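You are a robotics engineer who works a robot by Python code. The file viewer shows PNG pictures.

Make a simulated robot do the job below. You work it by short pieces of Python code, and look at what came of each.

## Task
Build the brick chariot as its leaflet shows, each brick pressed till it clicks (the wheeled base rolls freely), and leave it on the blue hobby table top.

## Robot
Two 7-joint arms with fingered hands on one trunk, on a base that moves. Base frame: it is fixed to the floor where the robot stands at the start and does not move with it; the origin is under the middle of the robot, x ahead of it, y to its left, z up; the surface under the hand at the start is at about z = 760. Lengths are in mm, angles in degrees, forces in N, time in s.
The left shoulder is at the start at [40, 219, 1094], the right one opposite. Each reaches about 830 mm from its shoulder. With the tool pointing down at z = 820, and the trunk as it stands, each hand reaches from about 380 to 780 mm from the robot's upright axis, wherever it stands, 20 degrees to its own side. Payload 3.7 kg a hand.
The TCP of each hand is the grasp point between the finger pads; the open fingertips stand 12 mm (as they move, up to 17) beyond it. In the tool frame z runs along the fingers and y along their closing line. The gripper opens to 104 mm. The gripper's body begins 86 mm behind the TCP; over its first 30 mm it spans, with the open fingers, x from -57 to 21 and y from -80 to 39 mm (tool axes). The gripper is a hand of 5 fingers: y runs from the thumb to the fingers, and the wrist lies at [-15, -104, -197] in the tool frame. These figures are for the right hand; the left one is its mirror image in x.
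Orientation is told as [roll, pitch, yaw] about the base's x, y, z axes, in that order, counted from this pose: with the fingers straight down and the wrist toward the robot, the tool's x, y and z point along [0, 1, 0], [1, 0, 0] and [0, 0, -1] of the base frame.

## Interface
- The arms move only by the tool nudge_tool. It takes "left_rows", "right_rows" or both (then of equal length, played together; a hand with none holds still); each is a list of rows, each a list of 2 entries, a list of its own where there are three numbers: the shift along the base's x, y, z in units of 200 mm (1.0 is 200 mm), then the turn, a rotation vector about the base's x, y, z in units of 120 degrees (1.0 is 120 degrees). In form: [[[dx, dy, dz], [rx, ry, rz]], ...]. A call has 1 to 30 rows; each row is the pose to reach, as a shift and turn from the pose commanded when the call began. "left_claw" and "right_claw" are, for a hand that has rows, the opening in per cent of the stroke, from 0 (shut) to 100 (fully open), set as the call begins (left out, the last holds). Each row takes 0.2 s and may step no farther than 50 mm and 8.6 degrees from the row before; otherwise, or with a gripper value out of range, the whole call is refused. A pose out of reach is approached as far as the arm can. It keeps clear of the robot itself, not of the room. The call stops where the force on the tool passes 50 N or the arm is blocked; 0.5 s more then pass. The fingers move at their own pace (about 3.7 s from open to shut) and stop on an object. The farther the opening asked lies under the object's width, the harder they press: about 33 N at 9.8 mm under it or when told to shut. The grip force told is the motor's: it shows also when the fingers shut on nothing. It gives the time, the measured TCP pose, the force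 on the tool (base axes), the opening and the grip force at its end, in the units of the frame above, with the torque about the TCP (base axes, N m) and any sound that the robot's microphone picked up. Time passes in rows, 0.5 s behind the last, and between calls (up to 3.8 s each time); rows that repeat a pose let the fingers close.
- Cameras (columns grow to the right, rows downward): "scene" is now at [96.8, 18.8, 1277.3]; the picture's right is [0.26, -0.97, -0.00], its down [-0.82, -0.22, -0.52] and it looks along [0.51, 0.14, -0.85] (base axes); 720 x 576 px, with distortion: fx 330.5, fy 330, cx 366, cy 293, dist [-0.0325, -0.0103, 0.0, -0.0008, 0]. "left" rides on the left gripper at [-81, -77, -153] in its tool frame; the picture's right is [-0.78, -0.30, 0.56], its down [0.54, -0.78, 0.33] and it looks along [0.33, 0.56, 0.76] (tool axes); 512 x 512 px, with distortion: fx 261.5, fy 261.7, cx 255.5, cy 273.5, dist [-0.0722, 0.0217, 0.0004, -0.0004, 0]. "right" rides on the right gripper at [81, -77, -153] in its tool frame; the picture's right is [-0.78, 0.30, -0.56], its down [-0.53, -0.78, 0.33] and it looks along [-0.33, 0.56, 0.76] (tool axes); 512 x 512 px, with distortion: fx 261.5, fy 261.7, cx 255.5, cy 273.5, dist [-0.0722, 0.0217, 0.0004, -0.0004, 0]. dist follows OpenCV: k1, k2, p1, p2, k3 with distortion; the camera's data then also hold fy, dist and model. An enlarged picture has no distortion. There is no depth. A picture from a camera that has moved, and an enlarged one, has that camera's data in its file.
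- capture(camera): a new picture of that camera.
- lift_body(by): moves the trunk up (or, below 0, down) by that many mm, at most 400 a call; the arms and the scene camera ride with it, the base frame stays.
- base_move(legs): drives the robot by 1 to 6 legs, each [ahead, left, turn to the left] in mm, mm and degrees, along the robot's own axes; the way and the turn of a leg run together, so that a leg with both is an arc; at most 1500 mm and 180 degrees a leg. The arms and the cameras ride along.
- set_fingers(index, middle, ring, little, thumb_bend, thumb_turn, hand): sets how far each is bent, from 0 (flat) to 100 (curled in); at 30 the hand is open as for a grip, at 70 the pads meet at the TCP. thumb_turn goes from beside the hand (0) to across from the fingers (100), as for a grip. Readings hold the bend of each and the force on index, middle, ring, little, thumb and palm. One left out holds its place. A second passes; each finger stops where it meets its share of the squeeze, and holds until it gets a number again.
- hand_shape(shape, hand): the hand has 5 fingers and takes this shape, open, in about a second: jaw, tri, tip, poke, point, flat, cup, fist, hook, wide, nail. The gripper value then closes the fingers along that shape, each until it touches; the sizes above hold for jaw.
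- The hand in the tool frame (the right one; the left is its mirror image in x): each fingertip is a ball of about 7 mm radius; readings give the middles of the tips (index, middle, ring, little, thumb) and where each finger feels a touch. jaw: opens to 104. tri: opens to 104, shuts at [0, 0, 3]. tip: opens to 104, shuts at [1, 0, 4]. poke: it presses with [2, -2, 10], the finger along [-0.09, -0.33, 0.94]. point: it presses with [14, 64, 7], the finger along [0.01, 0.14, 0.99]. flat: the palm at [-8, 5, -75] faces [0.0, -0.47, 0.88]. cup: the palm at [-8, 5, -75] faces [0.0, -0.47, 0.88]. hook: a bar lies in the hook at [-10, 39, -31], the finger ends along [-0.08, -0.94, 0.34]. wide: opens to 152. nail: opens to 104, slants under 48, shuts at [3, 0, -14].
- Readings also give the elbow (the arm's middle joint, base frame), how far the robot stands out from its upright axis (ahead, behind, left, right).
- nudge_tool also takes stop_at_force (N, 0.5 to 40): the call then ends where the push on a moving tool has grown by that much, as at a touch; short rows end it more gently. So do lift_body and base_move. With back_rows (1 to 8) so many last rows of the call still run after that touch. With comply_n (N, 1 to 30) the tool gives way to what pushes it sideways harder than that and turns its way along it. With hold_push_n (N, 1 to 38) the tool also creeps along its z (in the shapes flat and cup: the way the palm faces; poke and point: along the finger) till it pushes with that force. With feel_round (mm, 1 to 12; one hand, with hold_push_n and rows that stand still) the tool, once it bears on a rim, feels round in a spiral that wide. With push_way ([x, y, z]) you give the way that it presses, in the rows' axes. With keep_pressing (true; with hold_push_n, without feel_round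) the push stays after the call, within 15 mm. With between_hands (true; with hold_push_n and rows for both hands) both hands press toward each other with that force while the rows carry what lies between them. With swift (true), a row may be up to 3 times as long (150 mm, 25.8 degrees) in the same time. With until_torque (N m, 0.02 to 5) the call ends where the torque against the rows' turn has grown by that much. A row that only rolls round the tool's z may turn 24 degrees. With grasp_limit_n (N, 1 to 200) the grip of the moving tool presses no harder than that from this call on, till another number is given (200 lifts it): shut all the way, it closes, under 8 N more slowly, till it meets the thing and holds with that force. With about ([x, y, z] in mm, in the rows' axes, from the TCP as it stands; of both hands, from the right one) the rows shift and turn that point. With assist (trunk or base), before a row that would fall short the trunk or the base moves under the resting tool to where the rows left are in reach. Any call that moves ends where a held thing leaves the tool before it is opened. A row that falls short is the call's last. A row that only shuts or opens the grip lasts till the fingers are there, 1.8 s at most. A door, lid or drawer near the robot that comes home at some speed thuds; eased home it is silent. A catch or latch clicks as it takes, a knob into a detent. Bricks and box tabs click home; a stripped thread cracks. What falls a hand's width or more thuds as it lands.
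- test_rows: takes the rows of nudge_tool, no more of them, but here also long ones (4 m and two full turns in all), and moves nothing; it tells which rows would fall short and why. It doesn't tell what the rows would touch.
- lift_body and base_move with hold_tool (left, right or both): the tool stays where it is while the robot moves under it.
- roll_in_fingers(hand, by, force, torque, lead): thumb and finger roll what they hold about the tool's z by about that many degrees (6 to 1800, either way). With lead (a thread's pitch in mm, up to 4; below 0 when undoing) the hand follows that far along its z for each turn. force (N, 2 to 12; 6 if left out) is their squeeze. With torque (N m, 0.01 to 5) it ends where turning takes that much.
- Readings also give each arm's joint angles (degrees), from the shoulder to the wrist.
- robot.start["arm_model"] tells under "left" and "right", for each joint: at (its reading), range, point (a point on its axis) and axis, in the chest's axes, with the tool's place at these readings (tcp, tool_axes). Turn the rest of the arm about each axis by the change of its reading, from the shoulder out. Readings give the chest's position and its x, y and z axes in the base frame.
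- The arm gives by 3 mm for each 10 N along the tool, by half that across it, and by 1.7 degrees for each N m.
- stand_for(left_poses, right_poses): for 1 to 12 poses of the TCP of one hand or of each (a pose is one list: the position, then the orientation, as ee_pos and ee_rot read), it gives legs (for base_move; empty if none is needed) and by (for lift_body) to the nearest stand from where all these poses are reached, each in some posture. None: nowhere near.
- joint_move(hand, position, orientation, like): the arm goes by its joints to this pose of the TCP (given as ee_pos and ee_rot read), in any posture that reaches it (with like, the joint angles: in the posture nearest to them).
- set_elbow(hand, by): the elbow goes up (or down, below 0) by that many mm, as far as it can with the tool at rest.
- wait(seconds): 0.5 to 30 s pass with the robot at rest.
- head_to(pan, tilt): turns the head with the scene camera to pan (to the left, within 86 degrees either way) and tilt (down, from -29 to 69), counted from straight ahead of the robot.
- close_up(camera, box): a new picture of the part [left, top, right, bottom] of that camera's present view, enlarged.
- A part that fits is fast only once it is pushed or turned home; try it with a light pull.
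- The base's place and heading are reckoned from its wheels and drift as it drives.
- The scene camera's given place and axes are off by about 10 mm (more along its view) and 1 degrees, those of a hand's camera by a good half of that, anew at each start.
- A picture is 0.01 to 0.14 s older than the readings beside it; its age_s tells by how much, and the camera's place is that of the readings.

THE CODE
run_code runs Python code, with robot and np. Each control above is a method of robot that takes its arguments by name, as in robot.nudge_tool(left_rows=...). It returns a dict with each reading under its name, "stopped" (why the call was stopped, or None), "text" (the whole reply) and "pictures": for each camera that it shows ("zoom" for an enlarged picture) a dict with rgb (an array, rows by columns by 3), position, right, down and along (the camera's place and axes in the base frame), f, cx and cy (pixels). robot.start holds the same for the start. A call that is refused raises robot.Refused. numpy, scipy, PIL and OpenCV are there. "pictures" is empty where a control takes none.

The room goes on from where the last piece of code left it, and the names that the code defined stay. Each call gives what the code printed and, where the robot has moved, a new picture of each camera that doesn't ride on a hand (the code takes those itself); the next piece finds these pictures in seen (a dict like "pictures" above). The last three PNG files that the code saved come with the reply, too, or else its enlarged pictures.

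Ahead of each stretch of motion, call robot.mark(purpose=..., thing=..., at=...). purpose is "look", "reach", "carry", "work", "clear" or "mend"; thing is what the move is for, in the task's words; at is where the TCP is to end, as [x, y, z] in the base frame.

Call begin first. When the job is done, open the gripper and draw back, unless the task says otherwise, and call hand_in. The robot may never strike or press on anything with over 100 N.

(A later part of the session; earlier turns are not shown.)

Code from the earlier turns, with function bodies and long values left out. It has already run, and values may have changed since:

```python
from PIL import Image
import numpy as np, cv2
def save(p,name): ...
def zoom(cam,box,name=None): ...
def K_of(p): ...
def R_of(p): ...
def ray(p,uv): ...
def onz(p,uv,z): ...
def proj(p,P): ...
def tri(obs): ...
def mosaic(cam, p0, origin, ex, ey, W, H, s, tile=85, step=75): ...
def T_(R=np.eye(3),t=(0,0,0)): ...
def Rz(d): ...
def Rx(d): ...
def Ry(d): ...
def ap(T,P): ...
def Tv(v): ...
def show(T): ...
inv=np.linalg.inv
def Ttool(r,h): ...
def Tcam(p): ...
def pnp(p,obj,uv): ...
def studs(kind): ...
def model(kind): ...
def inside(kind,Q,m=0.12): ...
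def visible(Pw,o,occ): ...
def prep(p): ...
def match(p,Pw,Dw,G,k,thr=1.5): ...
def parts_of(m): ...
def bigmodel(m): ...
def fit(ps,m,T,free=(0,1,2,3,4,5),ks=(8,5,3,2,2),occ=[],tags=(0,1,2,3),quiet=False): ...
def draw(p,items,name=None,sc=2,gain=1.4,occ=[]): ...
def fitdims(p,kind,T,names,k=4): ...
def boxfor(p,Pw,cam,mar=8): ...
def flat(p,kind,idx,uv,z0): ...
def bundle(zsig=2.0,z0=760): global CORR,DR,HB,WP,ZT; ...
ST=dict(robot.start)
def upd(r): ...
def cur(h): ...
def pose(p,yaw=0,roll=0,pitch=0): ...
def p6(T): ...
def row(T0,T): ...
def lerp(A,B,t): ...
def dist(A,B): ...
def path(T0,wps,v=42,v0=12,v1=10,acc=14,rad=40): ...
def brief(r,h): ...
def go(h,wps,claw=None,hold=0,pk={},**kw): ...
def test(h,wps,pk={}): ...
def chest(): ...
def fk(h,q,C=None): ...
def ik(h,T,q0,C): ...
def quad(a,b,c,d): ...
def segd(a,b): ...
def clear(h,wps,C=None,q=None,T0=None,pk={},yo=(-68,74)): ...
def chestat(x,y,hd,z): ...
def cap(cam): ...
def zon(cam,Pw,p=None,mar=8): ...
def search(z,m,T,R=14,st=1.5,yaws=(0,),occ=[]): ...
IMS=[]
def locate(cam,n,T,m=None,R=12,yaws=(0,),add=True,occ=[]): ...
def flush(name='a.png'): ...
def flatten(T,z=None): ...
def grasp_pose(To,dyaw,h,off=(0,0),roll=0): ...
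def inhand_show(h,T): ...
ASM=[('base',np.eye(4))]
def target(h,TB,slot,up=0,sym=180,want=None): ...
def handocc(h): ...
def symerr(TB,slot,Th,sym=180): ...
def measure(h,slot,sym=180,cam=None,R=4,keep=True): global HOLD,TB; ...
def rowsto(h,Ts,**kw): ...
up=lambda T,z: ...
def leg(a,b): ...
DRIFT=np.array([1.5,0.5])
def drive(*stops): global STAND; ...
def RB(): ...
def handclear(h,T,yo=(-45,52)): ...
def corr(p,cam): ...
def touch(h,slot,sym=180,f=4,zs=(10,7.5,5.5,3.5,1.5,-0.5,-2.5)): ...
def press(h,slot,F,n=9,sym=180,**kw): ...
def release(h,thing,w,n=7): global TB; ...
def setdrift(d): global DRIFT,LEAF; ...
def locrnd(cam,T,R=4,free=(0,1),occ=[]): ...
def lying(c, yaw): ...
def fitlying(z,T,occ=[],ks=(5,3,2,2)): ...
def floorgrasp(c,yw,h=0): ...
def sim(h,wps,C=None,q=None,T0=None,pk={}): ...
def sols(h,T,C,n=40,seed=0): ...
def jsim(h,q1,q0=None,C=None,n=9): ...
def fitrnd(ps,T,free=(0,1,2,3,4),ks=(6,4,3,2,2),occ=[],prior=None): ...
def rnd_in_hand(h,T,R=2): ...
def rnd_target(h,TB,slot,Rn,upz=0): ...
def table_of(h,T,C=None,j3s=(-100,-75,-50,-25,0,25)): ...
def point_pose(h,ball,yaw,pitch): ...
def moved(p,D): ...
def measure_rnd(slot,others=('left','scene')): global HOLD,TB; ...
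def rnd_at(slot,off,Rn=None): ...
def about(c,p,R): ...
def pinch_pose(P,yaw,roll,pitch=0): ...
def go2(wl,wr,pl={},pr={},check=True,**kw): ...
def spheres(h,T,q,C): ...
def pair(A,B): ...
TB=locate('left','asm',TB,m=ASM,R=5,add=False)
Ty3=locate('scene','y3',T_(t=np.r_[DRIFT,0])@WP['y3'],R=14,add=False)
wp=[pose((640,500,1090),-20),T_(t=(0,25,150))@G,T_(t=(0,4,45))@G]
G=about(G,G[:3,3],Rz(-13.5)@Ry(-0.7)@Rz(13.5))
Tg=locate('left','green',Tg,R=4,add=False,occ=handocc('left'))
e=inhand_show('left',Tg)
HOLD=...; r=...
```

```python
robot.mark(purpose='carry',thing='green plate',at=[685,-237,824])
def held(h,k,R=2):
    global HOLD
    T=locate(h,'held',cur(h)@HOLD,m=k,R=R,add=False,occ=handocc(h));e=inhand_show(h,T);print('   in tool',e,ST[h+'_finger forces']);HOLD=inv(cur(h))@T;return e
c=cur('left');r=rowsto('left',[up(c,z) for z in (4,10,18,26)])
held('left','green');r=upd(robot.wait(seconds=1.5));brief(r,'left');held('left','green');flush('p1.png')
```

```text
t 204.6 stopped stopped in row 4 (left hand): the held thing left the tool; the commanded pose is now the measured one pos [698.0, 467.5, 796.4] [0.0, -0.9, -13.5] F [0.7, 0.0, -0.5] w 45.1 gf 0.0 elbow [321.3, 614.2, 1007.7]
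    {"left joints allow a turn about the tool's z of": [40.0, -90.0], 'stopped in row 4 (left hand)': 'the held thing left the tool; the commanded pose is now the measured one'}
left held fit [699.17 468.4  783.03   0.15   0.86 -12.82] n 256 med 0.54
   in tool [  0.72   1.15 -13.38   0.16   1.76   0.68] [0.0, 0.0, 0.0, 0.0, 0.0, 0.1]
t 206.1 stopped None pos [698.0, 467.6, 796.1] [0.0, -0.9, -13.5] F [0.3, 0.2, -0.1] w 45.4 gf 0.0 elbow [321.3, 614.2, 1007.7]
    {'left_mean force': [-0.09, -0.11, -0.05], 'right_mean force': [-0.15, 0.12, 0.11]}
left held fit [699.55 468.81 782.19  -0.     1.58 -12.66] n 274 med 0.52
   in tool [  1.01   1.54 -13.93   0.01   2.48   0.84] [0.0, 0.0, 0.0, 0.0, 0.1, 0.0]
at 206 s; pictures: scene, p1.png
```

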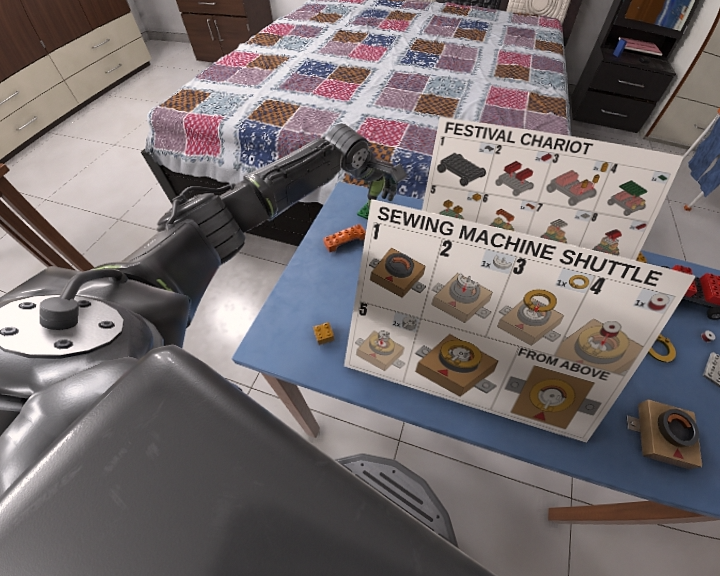

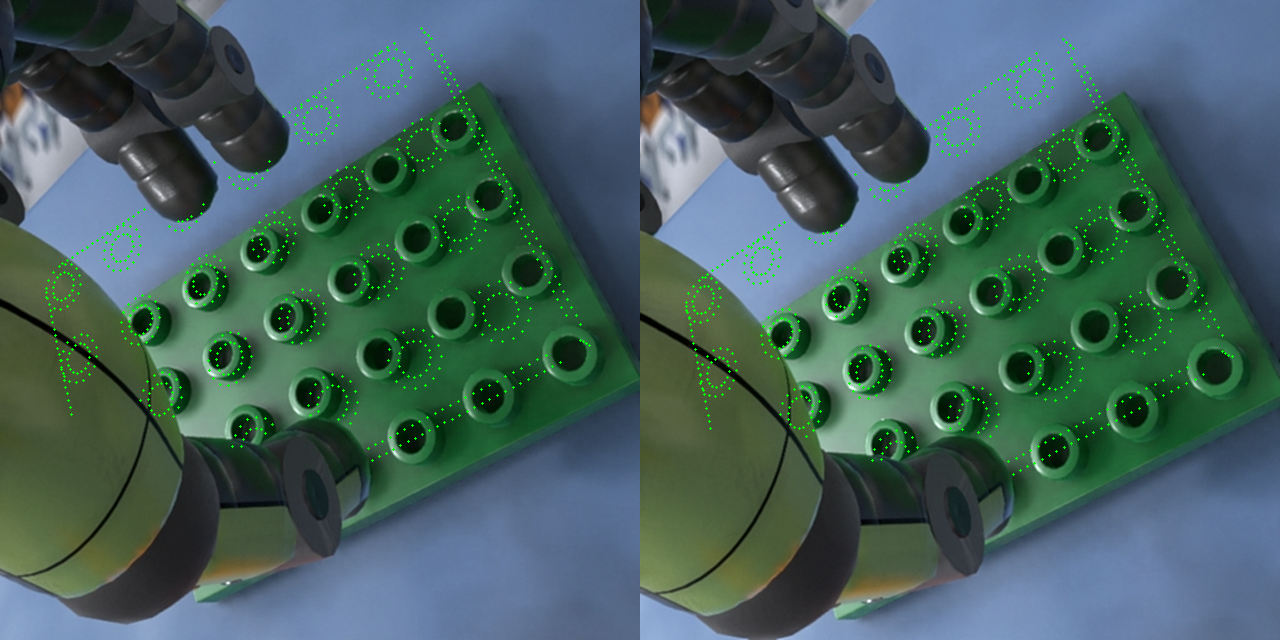

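```python
Tg=locate('left','green',Tg,R=6,yaws=(-2,0,2),add=False,occ=handocc('left'));flush('p1.png')
L6=cap('left');Image.fromarray(cv2.resize(L6['rgb'],None,fx=2,fy=2,interpolation=cv2.INTER_CUBIC)).save('p2.png')
zs=corr(zoom('scene',[280,165,400,261],'p3.png'),'scene')
Ta_s=locate('scene','arch',T_(t=np.r_[DRIFT,0])@WP['arch'],R=6,add=False);Ta_l=locate('left','arch',Ta_s,R=6,add=False);IMS.clear()
```

```text
left green fit [695.77 468.33 759.26   0.17  -0.12 -12.62] n 759 med 0.23
scene arch fit [585.04 518.38 759.97   0.05  -0.39  48.8 ] n 503 med 0.19
left arch fit [583.56 516.83 759.37   0.42  -1.05  48.82] n 218 med 0.26
at 206 s; pictures: p1.png, p2.png, p3.png
```

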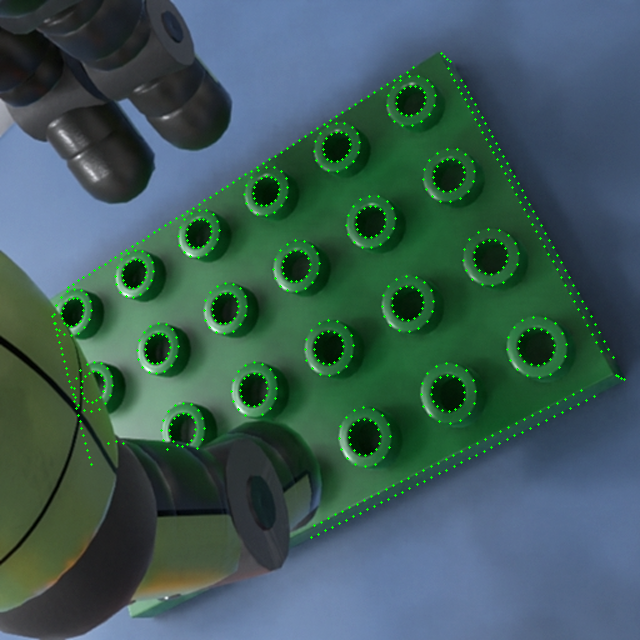

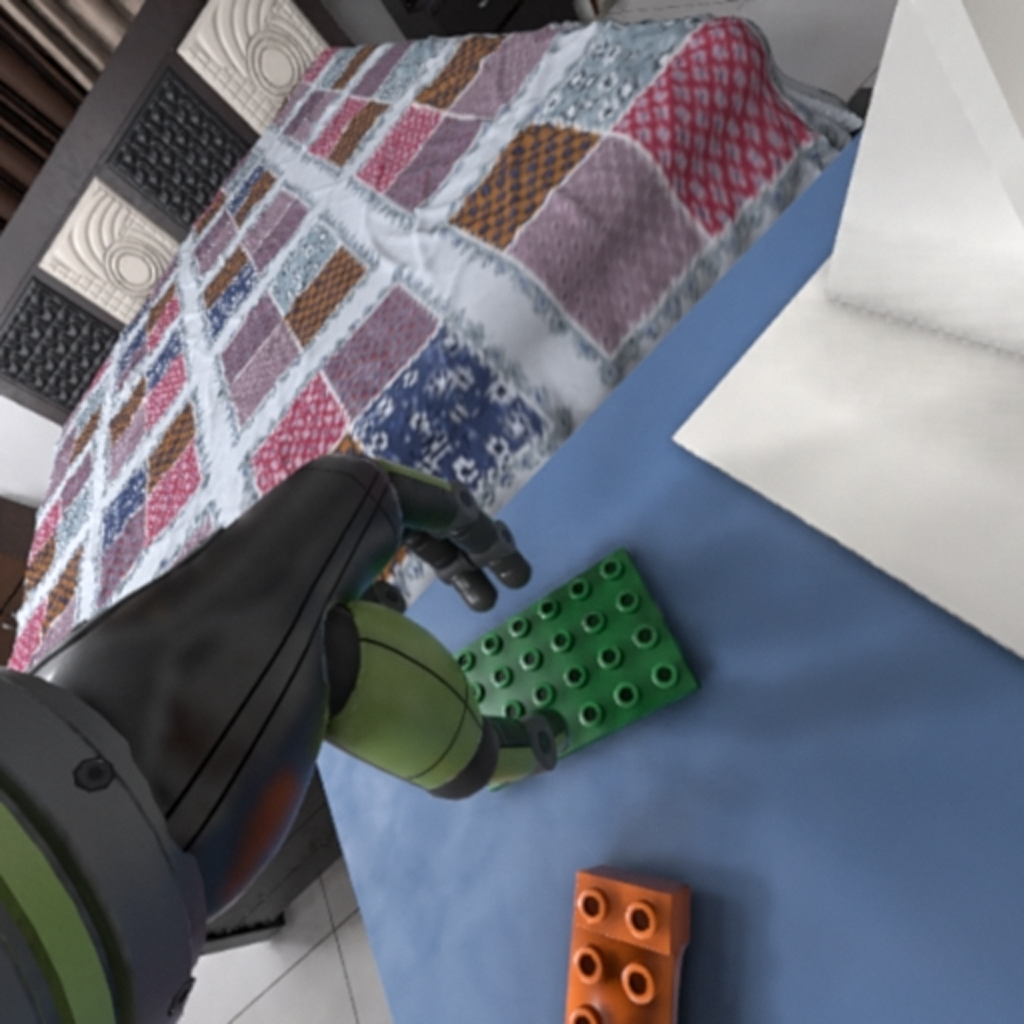

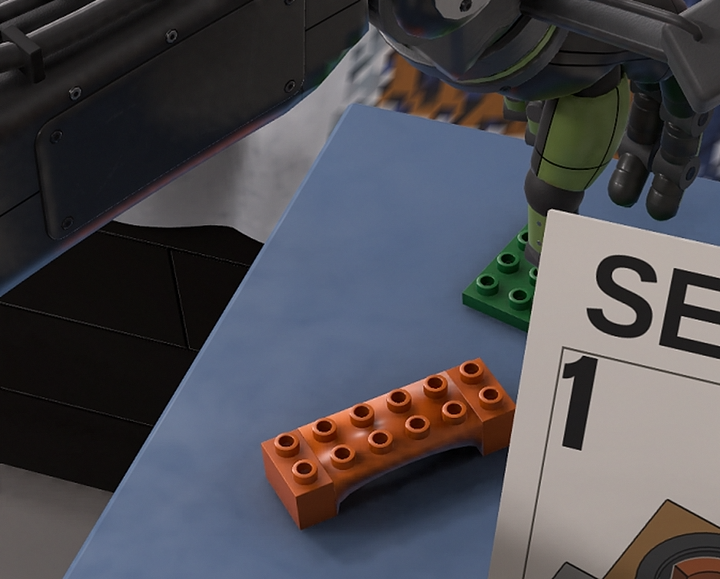

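```python
EL=onz(L6,[(158.5,384),(196.5,511)],Tg[2,3]-0.5);ES=onz(zs,[(349,104),(263,244),(64,578)],759.5)-[1.5,1.5,0];print(EL,ES)
print('rear edge',onz(L6,[(202,307),(306,196)],759))
def edge_y(x): return np.interp(x,ES[::-1,0],ES[::-1,1])
d=Rz(-8)@[0,1,0];yaw_end=-4
cE=Tg[:3,3]+d*((edge_y(712)-14-Tg[1,3])/d[1]);print('end centre',cE)
def plate_grip(T,u,h,pitch=-0.7):
    T=flatten(T);return pose(ap(T,[0,u,h]),show(T)[5],0,pitch)
TE=T_(Rz(yaw_end),cE)
t=test('left',[plate_grip(Tg,-3,13),plate_grip(TE,-3,13),plate_grip(TE,31,13),plate_grip(TE,31,5)])
```

```text
[[750.71 618.71 758.76]
 [628.94 614.58 758.76]] [[780.97 617.91 759.5 ]
 [681.14 616.31 759.5 ]
 [485.23 610.96 759.5 ]]
rear edge [[784.27 526.7  759.  ]
 [788.6  366.93 759.  ]]
end centre [714.67 602.81 759.26]
8 rows: every row is in reach
left fingertips at the last pose, as now bent (base frame): [[747.0, 624.0, 761.0], [748.0, 642.0, 761.0], [712.0, 661.0, 820.0], [711.0, 672.0, 826.0], [687.0, 637.0, 761.0]]
at 206 s; pictures: scene
```

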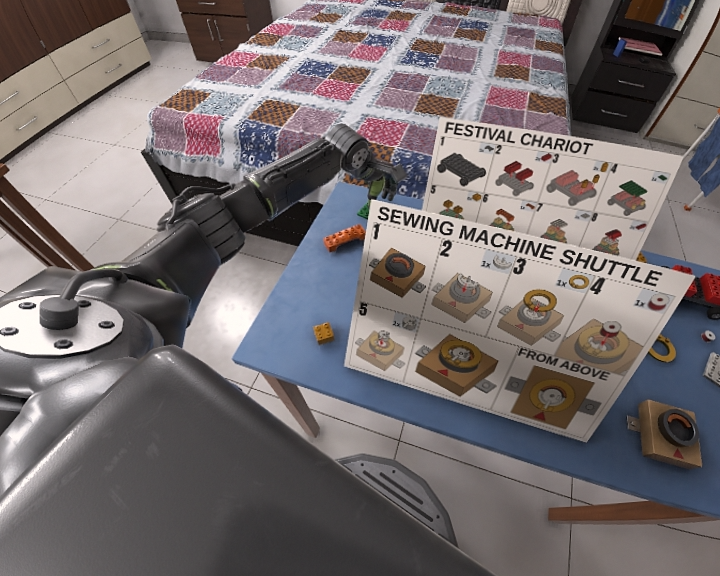

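```python
TE=T_(Rz(1.5),(703,603,Tg[2,3]))
robot.mark(purpose='mend',thing='green plate',at=plate_grip(TE,-4,13)[:3,3].tolist())
G=plate_grip(Tg,-4,12.5)
r=rowsto('left',[up(G,z) for z in (23,21,19,17,15,13,9,5,2,0,-1.5,-3)],left_claw=76/1.04,stop_at_force=2.5)
Tg=locate('left','green',Tg,R=4,add=False,occ=handocc('left'));e=inhand_show('left',Tg);print('in tool',e)
assert abs(e[0])<3.5 and e[2]>-13.6
r=rowsto('left',[cur('left')]*4,left_claw=55/1.04,grasp_limit_n=4);print(r['left_finger forces'])
T=locate('left','green',Tg,R=4,add=False,occ=handocc('left'));HOLD=inv(cur('left'))@T;print('in tool',inhand_show('left',T))
c=cur('left');Tm=T_(Rz(0),(702,585,T[2,3]));D=Tm@inv(flatten(T))
r=go('left',[D@c],pk=dict(v=16,v0=5,v1=5,acc=5));held('left','green',R=6);flush('p1.png')
```

```text
t 209.3 stopped stopped in row 12 (left hand): the force on the tool changed by as much as was asked; the commanded pose now lies on the row's line, as far along as the tool got pos [697.0, 464.6, 771.3] [0.0, -0.8, -12.6] F [0.5, 0.0, 1.3] w 77.3 gf 0.0 elbow [318.0, 606.2, 995.1]
    {'left_touch': [None, None, None, None, [-4.5, -52.0, 11.5]], "left joints allow a turn about the tool's z of": [40.0, -80.0], 'stopped in row 12 (left hand)': "the force on the tool changed by as much as was asked; the commanded pose now lies on the row's line, as far along as the tool got"}
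left green fit [697.53 469.98 759.01   0.24  -0.21 -12.7 ] n 711 med 0.23
in tool [ -0.83   5.37 -12.28   0.24   0.59  -0.1 ]
t 210.8 stopped None pos [696.7, 465.0, 773.3] [0.0, -0.8, -12.5] F [-0.3, 0.3, 2.4] w 59.6 gf 4.4 elbow [315.6, 607.4, 997.6]
    {'left_mean force': [-0.14, 0.09, 2.18], 'left_touch': [[-8.9, 31.0, 7.2], [9.0, 31.2, 7.3], None, None, [0.0, -33.0, 5.8]], 'right_mean force': [0.07, 0.07, 0.01], "left joints allow a turn about the tool's z of": [40.0, -80.0]}
[1.7, 1.4, 0.0, 0.0, 3.9, 0.1]
left green fit [697.44 469.96 760.29   0.19  -0.11 -13.13] n 677 med 0.22
in tool [ -0.54   5.   -13.     0.18   0.69  -0.63]
t 213.1 stopped None pos [704.0, 581.8, 773.8] [0.0, -0.6, 0.5] F [0.4, -1.6, 1.1] w 59.5 gf 3.9 elbow [304.1, 637.3, 1008.0]
    {'left_touch': [[-8.7, 30.4, 6.9], [9.0, 31.6, 6.9], None, None, [-0.1, -33.1, 7.1]], "left joints allow a turn about the tool's z of": [40.0, -70.0]}
left held fit [703.71 586.33 760.01   0.19  -0.11  -0.36] n 683 med 0.32
   in tool [ -0.39   4.53 -13.79   0.18   0.49  -0.86] [1.6, 1.1, 0.1, 0.1, 3.1, 0.1]
at 213 s; pictures: scene, p1.png
```

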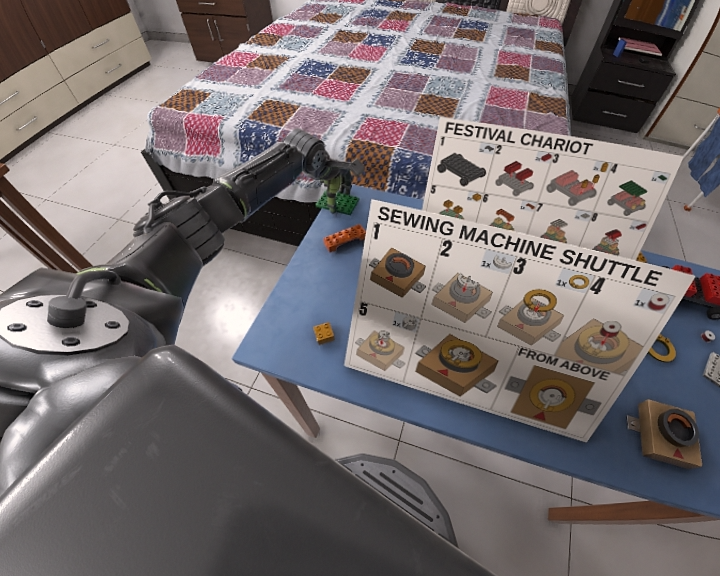

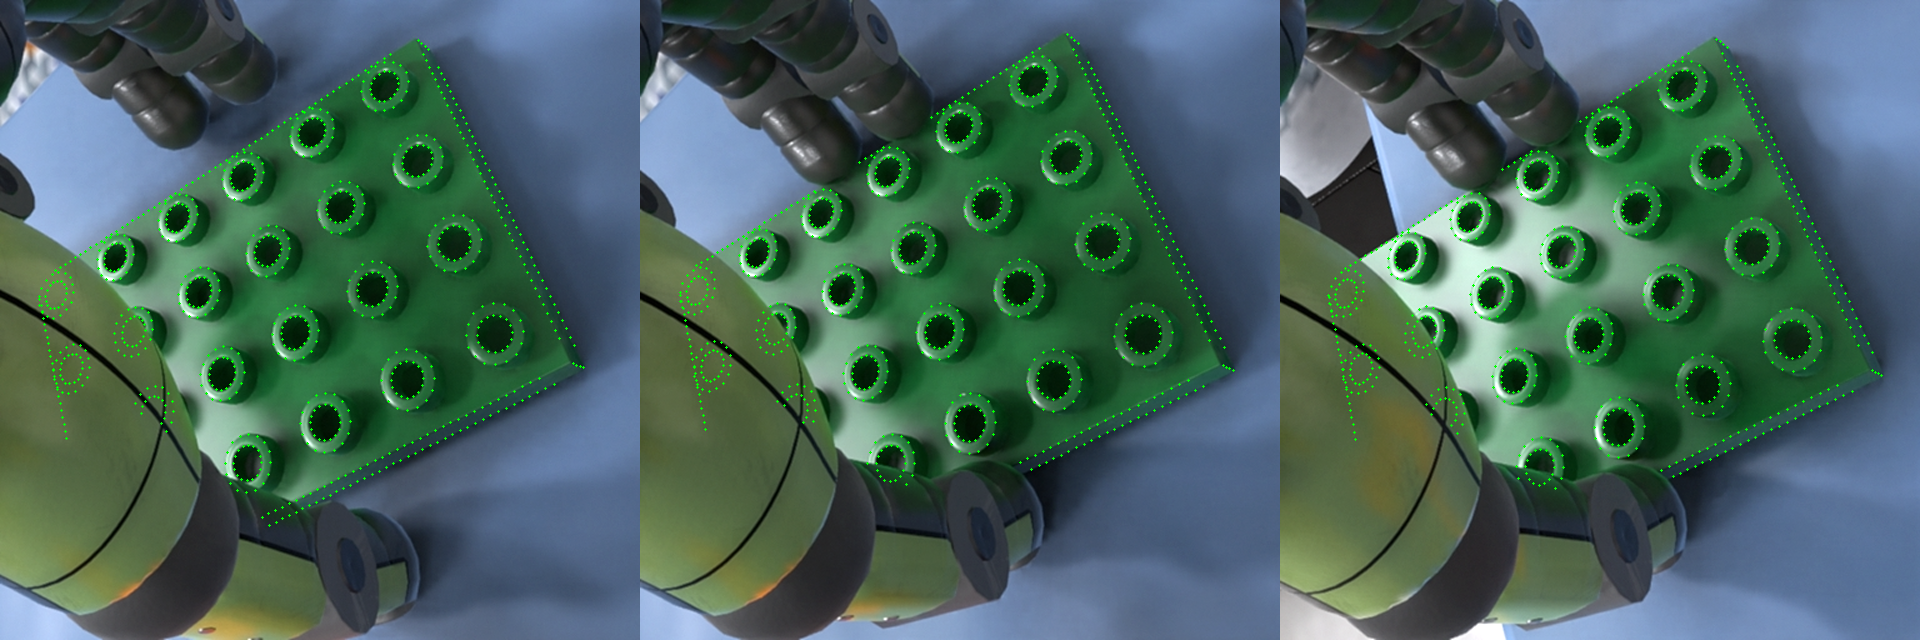

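```python
T=cur('left')@HOLD;z=locate.z
Ep=ap(inv(T),onz(z,np.array([(85,110),(118,232),(222,628)])/1.25,T[2,3]-1));print(Ep)
ue=np.interp(0,Ep[::-1,0],Ep[::-1,1]);ang=np.degrees(np.arctan2(Ep[0,1]-Ep[2,1],Ep[0,0]-Ep[2,0]));print(ue,ang)
assert 26<ue<36
Tf_=flatten(T);D=Tf_@T_(Rz(ang),(0,ue-13.5,0))@inv(Tf_)
r=go('left',[up(D@cur('left'),-0.5)],pk=dict(v=6,v0=5,v1=3,acc=2));held('left','green',R=4)
T=cur('left')@HOLD;zs=zon('scene',ap(T,model('green')[0]));save(zs,'p2.png');flush('p1.png')
```

```text
[[ 69.82  33.89  -1.24]
 [ 37.23  32.72  -1.18]
 [-41.98  30.49  -1.02]]
31.670054719284952 1.7418344233797098
t 214.3 stopped None pos [701.5, 598.9, 772.0] [0.1, -0.5, 2.2] F [-0.1, -0.7, 3.1] w 57.7 gf 3.4 elbow [303.6, 639.9, 1009.0]
    {'left_touch': [[-9.3, 31.0, 6.6], [9.6, 31.2, 6.4], None, None, [-0.8, -32.9, 6.9]], "left joints allow a turn about the tool's z of": [30.0, -70.0]}
left held fit [701.08 602.67 759.38   0.4   -0.1    1.75] n 677 med 0.31
   in tool [ -0.38   3.76 -12.62   0.29   0.4   -0.45] [2.4, 1.4, 0.1, 0.1, 3.8, 0.0]
at 214 s; pictures: scene, p2.png, p1.png
```

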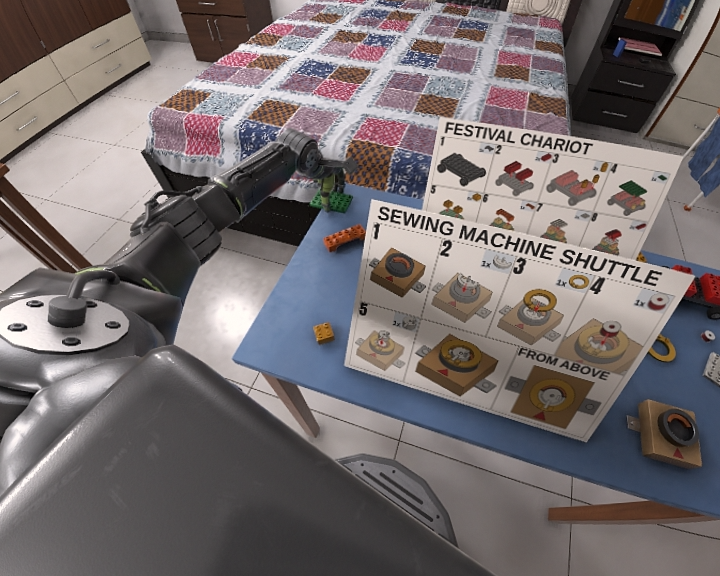

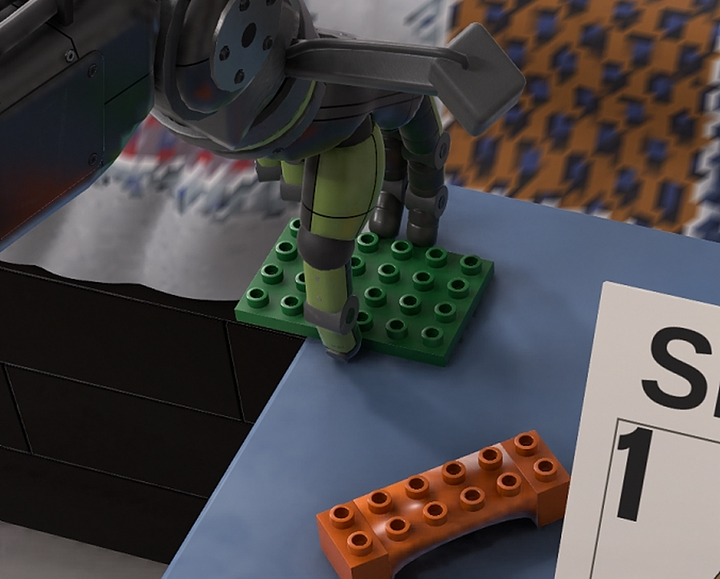

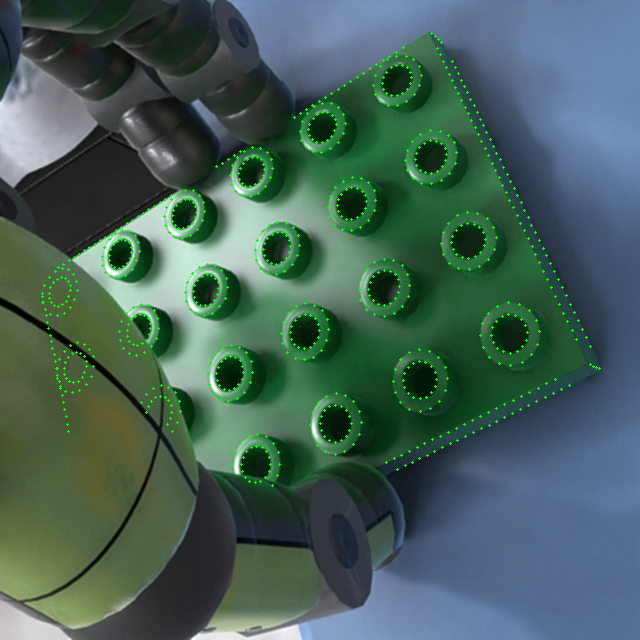

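```python
G=plate_grip(T,31,7.7,pitch=-0.5)
robot.mark(purpose='reach',thing='green plate',at=G[:3,3].tolist())
c=cur('left');r=rowsto('left',[up(c,1),up(c,2),up(c,2.5)],left_claw=75/1.04)
T=locate('left','green',T,R=3,add=False,occ=handocc('left'));G=plate_grip(T,31,7.7,pitch=-0.5)
r=go('left',[plate_grip(T,31,14,-0.5),G],pk=dict(v=10,v0=6,v1=3,acc=3,rad=3))
T=locate('left','green',T,R=3,add=False,occ=handocc('left'));e=inhand_show('left',T);print('in tool',e,r['left_finger forces'],r['left_fingertips'])
zs=zon('scene',ap(T,model('green')[0]));save(zs,'p2.png');flush('p1.png')
```

```text
t 215.4 stopped None pos [701.2, 600.1, 774.3] [0.1, -0.4, 2.3] F [0.1, -0.1, 0.3] w 72.3 gf 0.1 elbow [304.1, 642.3, 1010.8]
    {"left joints allow a turn about the tool's z of": [30.0, -70.0]}
left green fit [700.77 603.88 760.09   0.27  -0.11   1.79] n 726 med 0.31
t 217.0 stopped None pos [701.5, 633.6, 766.2] [0.1, -1.0, 1.7] F [0.1, -0.7, 0.0] w 72.6 gf 0.0 elbow [301.7, 643.6, 1008.2]
    {"left joints allow a turn about the tool's z of": [20.0, -70.0]}
left green fit [701.06 603.5  758.83   0.25  -0.12   1.79] n 955 med 0.30
in tool [ -1.47 -30.09  -7.29   0.16   0.88   0.09] [0.1, 0.1, 0.0, 0.0, 0.0, 0.0] [[-7.7, 45.0, 3.6], [8.0, 43.7, 4.6], [25.1, -7.5, -56.6], [35.9, -7.9, -62.2], [-0.4, -46.6, 3.4]]
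at 217 s; pictures: scene, p2.png, p1.png
```

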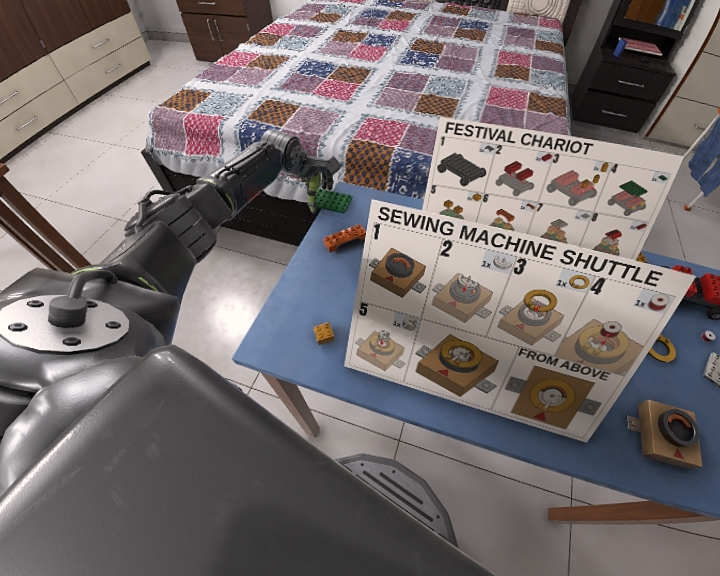

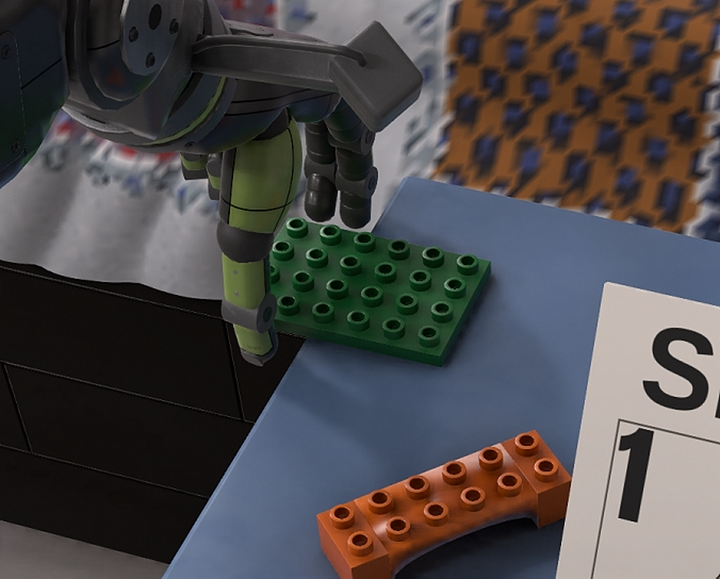

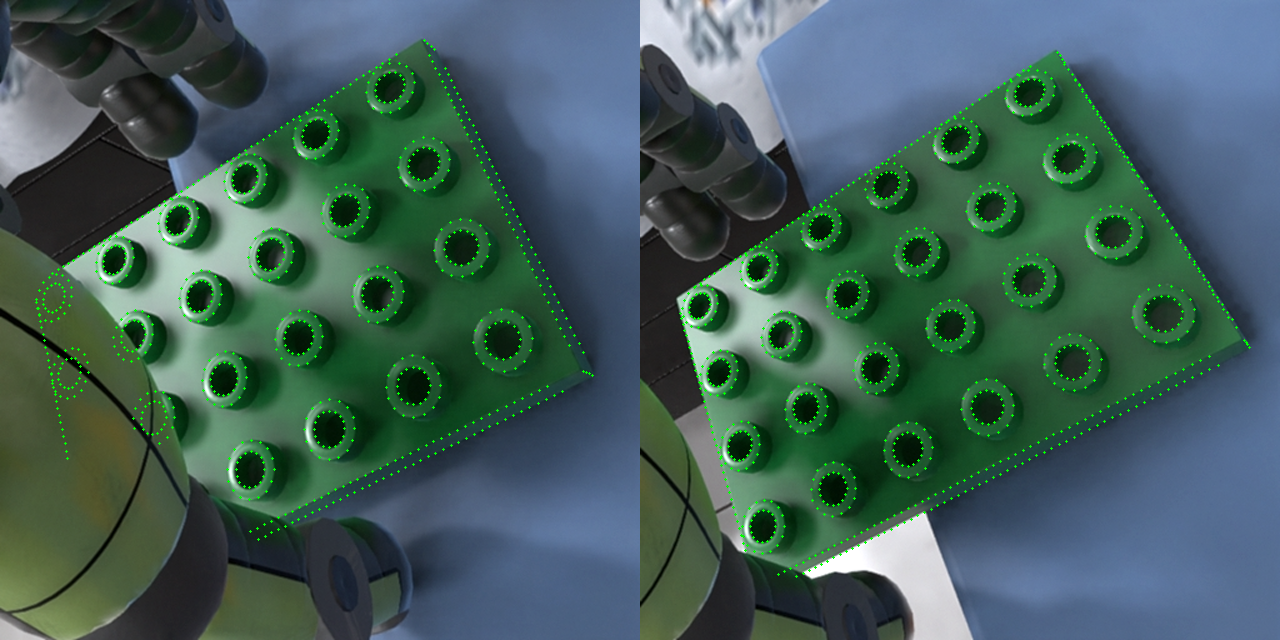

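```python
r=go('left',[],claw=45,hold=4,grasp_limit_n=15);HOLD=inv(cur('left'))@T;held('left','green',R=4)
robot.mark(purpose='carry',thing='green plate',at=[685,-207,819])
c=cur('left');r=go('left',[up(c,22),T_(t=(-15,-45,60))@c],pk=dict(v=18,v0=6,v1=12,acc=6,rad=12));held('left','green');flush('p1.png')
```

```text
t 218.5 stopped None pos [701.4, 633.9, 766.2] [0.1, -0.9, 1.7] F [0.3, 0.3, -0.3] w 57.6 gf 15.3 elbow [299.9, 644.4, 1010.2]
    {'left_mean force': [0.0, 0.0, -0.1], 'left_touch': [[-7.5, 32.0, 4.7], [9.7, 32.0, 4.1], None, None, [-0.5, -31.8, 3.0]], 'right_mean force': [0.01, 0.24, 0.01], "left joints allow a turn about the tool's z of": [20.0, -70.0]}
left held fit [702.42 603.24 758.94   0.26  -0.     1.53] n 921 med 0.29
   in tool [ -0.01 -30.68  -7.2    0.15   0.9   -0.18] [7.4, 7.2, 0.0, 0.0, 14.7, 0.1]
t 220.1 stopped None pos [686.3, 589.4, 828.6] [0.2, -1.0, 1.7] F [-0.3, -0.4, 0.6] w 57.6 gf 15.0 elbow [289.5, 671.7, 1028.0]
    {'left_touch': [[-8.9, 32.1, 3.8], [9.5, 32.2, 5.0], None, None, [-0.8, -32.7, 2.6]], "left joints allow a turn about the tool's z of": [50.0, -90.0]}
left held fit [687.3  558.81 820.93   1.05  -0.17   1.55] n 919 med 0.29
   in tool [ -0.04 -30.63  -7.57   0.85   0.83  -0.15] [7.3, 7.2, 0.0, 0.0, 14.4, 0.0]
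at 220 s; pictures: scene, p1.png
```

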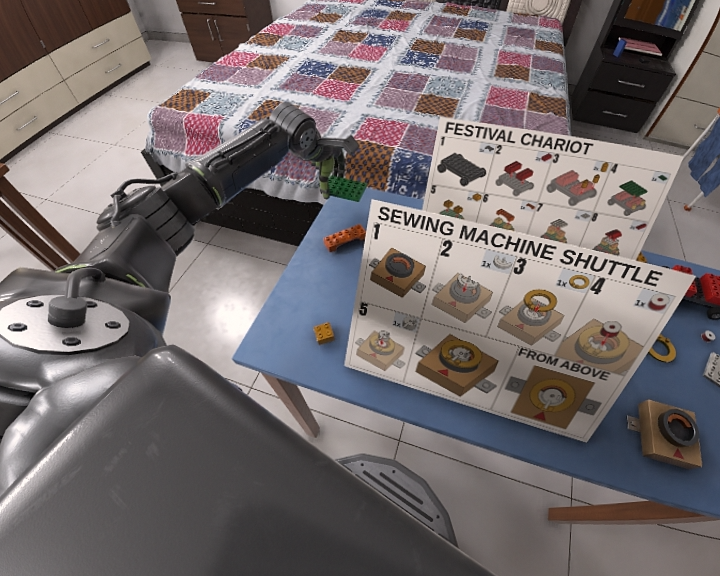

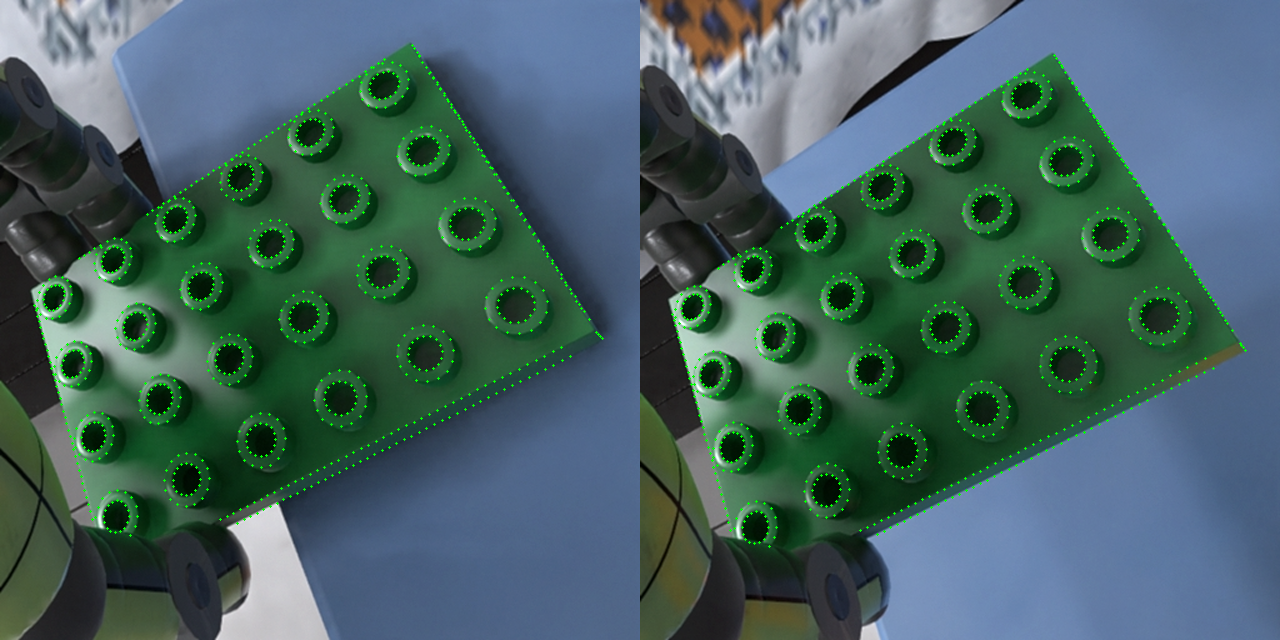

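```python
wp=[pose((660,570,980),4),RB()@pose((545,400,1088),20)]
clear('left',wp,yo=(-55,62));t=test('left',wp);assert 'every row is in reach' in t
r=go('left',wp,pk=dict(v0=18));held('left','green')
r=drive((-32,-280,-13),(-28,-440,-21));assert r['stopped'] is None
held('left','green');IMS.clear()
Tw=locate('scene','white',WP['white'],R=18,add=False);setdrift((Tw[:3,3]-WP['white'][:3,3])[:2]);print(DRIFT)
TB=locate('scene','asm',TB,m=ASM,R=15,yaws=(-1,0,1),add=False);flush('p1.png')
TB=flatten(TB,782);G=target('left',TB,'green',up=17,want=0);print(p6(G))
wp=[up(G,70),G];clear('left',wp,yo=(-55,62));t=test('left',wp+[up(G,-40)])
```

```text
{'fing': 163, 'thumb': 158, 'body': 173, 'cam': 132, 'upper': 223, 'fore': 168, 'ik': 0} q [  71.   56.  -37.   93.   52. -100.   38.] elbow [ 320.  675. 1110.] wrist [ 507.  531. 1285.]
10 rows: every row is in reach
left fingertips at the last pose, as now bent (base frame): [[648.0, 525.0, 1083.0], [646.0, 541.0, 1082.0], [605.0, 553.0, 1152.0], [602.0, 565.0, 1157.0], [575.0, 523.0, 1084.0]]
t 222.3 stopped None pos [610.1, 528.7, 1087.5] [-0.4, 0.1, 6.7] F [0.1, 0.1, 0.7] w 57.1 gf 14.7 elbow [315.5, 677.2, 1109.5]
    {'left_touch': [[-7.8, 32.0, 4.0], [8.5, 32.4, 4.0], None, None, [-1.4, -31.8, 3.7]], "left joints allow a turn about the tool's z of": [100.0, -110.0]}
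left held fit [ 613.64  498.23 1080.13    0.49    0.95    6.56] n 929 med 0.29
   in tool [ -0.03 -30.62  -7.59   0.89   0.85  -0.13] [7.3, 7.3, 0.0, 0.0, 14.6, 0.0]
leg [ 102. -535.] 0.2 table leg clearance 39
leg [  51. -152.] -8 table leg clearance 34
t 227.0 None [-27.2, -448.3, -20.7] None
left held fit [ 618.62 -295.44 1078.74    0.68    0.92   -1.03] n 928 med 0.24
   in tool [ -0.27 -30.91  -7.72   0.99   0.72  -0.33] [7.2, 7.5, 0.0, 0.0, 14.7, 0.0]
scene white fit [ 511.61 -279.99  760.02    0.1    -0.08  -24.62] n 651 med 0.16
[-0.09  2.81]
scene asm fit [ 686.69 -231.31  782.39    0.03    0.01    0.97] n 1364 med 0.19
[686.1710316063699, -200.27595201508638, 834.9913486323806, -0.9900879227588406, -0.7188216775314406, 1.3042744881083113]
{'fing': 118, 'thumb': 124, 'body': 81, 'cam': 213, 'upper': 71, 'fore': 55, 'ik': 0} q [ 44.  56. -40.  74.  45. -59.  34.] elbow [ 310.  -67. 1030.] wrist [ 579. -184. 1031.]
10 rows: every row is in reach
left fingertips at the last pose, as now bent (base frame): [[722.0, -208.0, 791.0], [722.0, -191.0, 791.0], [680.0, -174.0, 860.0], [679.0, -162.0, 865.0], [649.0, -202.0, 791.0]]
at 227 s; pictures: scene, p1.png
```

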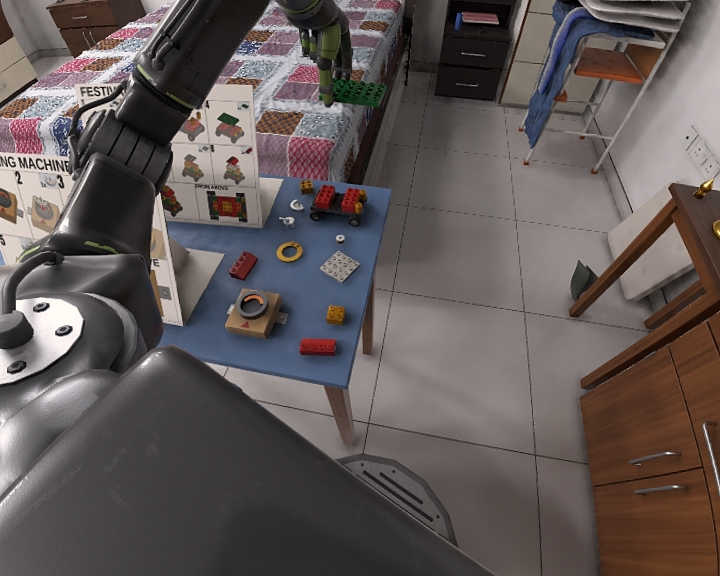

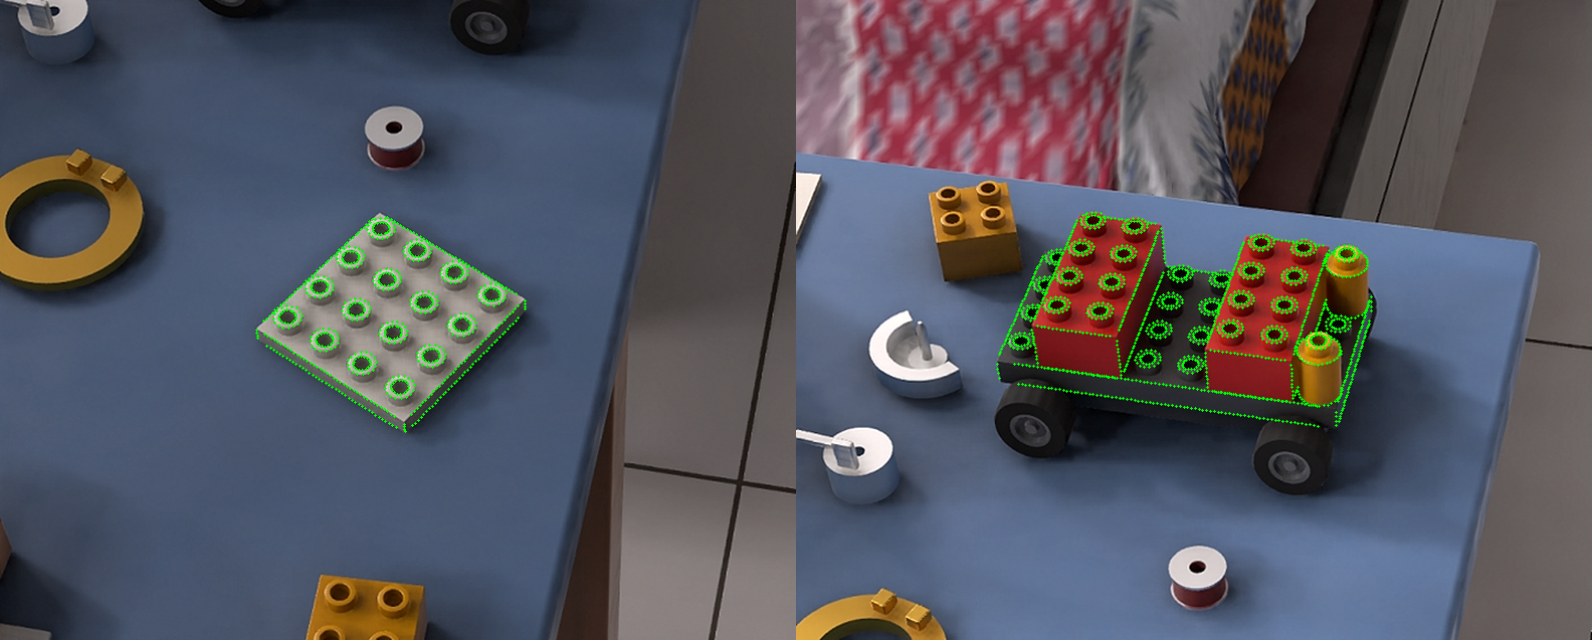

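```python
r=go('left',wp)
measure('left','green',cam='scene',keep=False);IMS.pop(0);Tb,Th=measure('left','green');IMS.pop(1);flush('p1.png')
```

```text
t 229.2 stopped None pos [686.0, -198.2, 835.2] [-1.3, -0.8, 1.2] F [0.4, -0.1, 0.6] w 57.3 gf 15.0 elbow [305.1, -63.5, 1030.6]
    {'left_touch': [[-8.7, 32.3, 4.5], [9.1, 32.5, 5.2], None, None, [-0.3, -31.9, 3.0]], "left joints allow a turn about the tool's z of": [70.0, -90.0]}
scene held fit [ 685.43 -230.07  829.45   -0.5    -0.04    0.9 ] n 725 med 0.15
scene asm fit [ 686.6  -231.7   782.72   -0.      0.25    0.94] n 732 med 0.32
  brick vs slot [-1.35  1.65 17.92 -0.5  -0.29 -0.03]  in tool [ -1.32 -31.71  -6.46   0.79   0.77  -0.28]
left held fit [ 686.48 -229.28  828.17   -0.28   -0.06    0.87] n 930 med 0.26
left asm fit [ 686.81 -231.04  782.36    0.19    0.06    0.87] n 437 med 0.44
  brick vs slot [-0.36  1.91 17.01 -0.47 -0.12  0.01]  in tool [ -0.27 -30.92  -7.73   1.01   0.75  -0.31]
at 229 s; pictures: scene, p1.png
```

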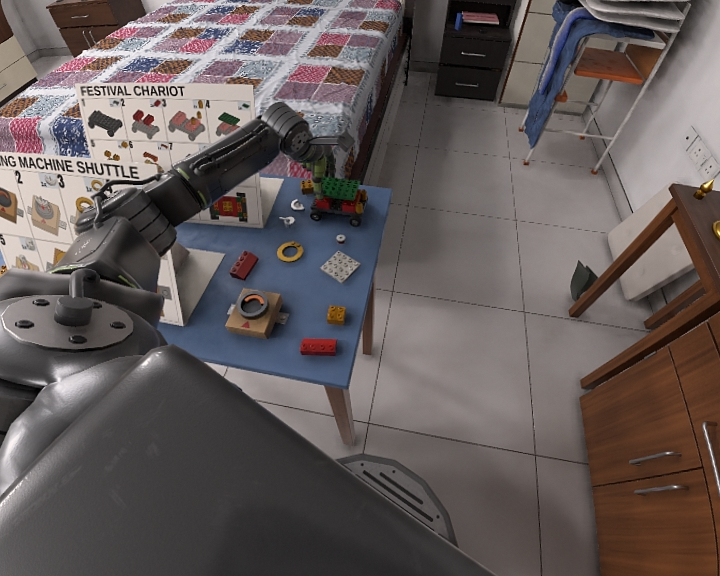

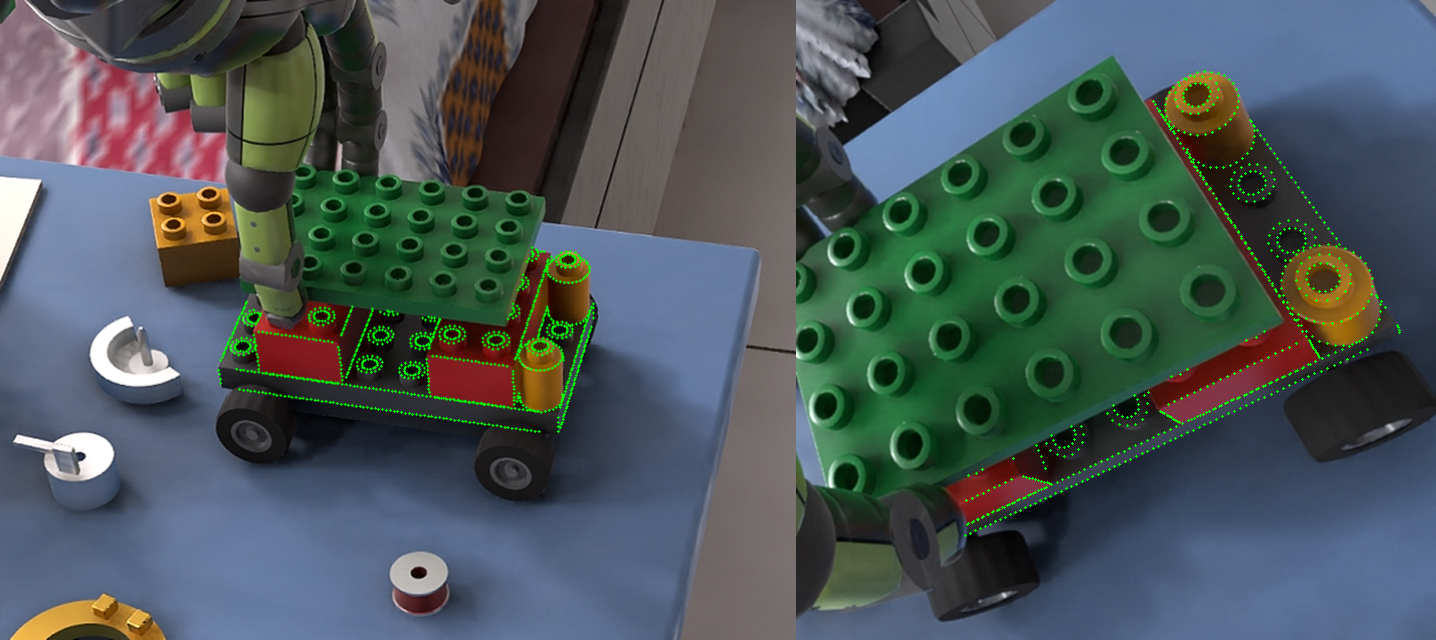

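```python
robot.mark(purpose='work',thing='green plate',at=target('left',TB,'green')[:3,3].tolist())
e=touch('left','green');flush('p1.png')
if max(abs(e[:2]))<0.7 and e[2]<4.0 and abs(e[5])<0.7: r,e=press('left','green',30,left_claw=45/1.04,grasp_limit_n=26);flush('p1.png')
```

```text
t 231.2 stopped stopped in row 7 (left hand): the force on the tool changed by as much as was asked; the commanded pose now lies on the row's line, as far along as the tool got pos [686.5, -202.4, 821.6] [-0.8, -0.8, 1.1] F [0.1, -0.6, 1.3] w 57.2 gf 15.1 elbow [309.3, -66.8, 1024.7]
    {'left_touch': [[-8.0, 31.5, 4.6], [7.3, 31.7, 3.6], None, None, [-0.8, -32.2, 3.3]], "left joints allow a turn about the tool's z of": [70.0, -90.0], 'stopped in row 7 (left hand)': "the force on the tool changed by as much as was asked; the commanded pose now lies on the row's line, as far along as the tool got"}
left held fit [ 686.97 -233.44  814.68   -0.08   -0.16    0.94] n 925 med 0.24
left asm fit [ 687.01 -233.6   782.76    0.27   -0.12    0.85] n 392 med 0.41
  brick vs slot [ 0.03  0.31  3.11 -0.35 -0.04  0.1 ]  in tool [ -0.23 -30.94  -7.35   0.72   0.64  -0.15]
t 233.5 stopped None pos [686.5, -203.8, 810.2] [-1.0, -1.7, 1.2] F [-4.7, 0.1, 25.9] w 51.9 gf 23.4 elbow [308.8, -72.7, 1017.4]
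    {'left_mean force': [-3.68, 0.18, 20.13], 'left_touch': [[-7.9, 30.4, 2.8], [8.8, 29.8, 2.4], None, None, [0.0, -33.8, 2.9]], 'right_mean force': [-0.31, -0.27, 0.27], "left joints allow a turn about the tool's z of": [60.0, -90.0]}
[10.7, 12.3, 0.0, 0.1, 27.5, 0.0]
left held fit [ 686.87 -234.24  807.24   -0.62   -1.08    1.67] n 494 med 0.52
left asm fit [ 685.62 -234.14  781.39    0.32   -0.15    1.01] n 482 med 0.45
  brick vs slot [ 1.31  0.02 -2.96 -0.94 -0.93  0.67]  in tool [ -0.36 -30.38  -3.49   0.39   0.61   0.48]
at 233 s; pictures: scene, p1.png
```

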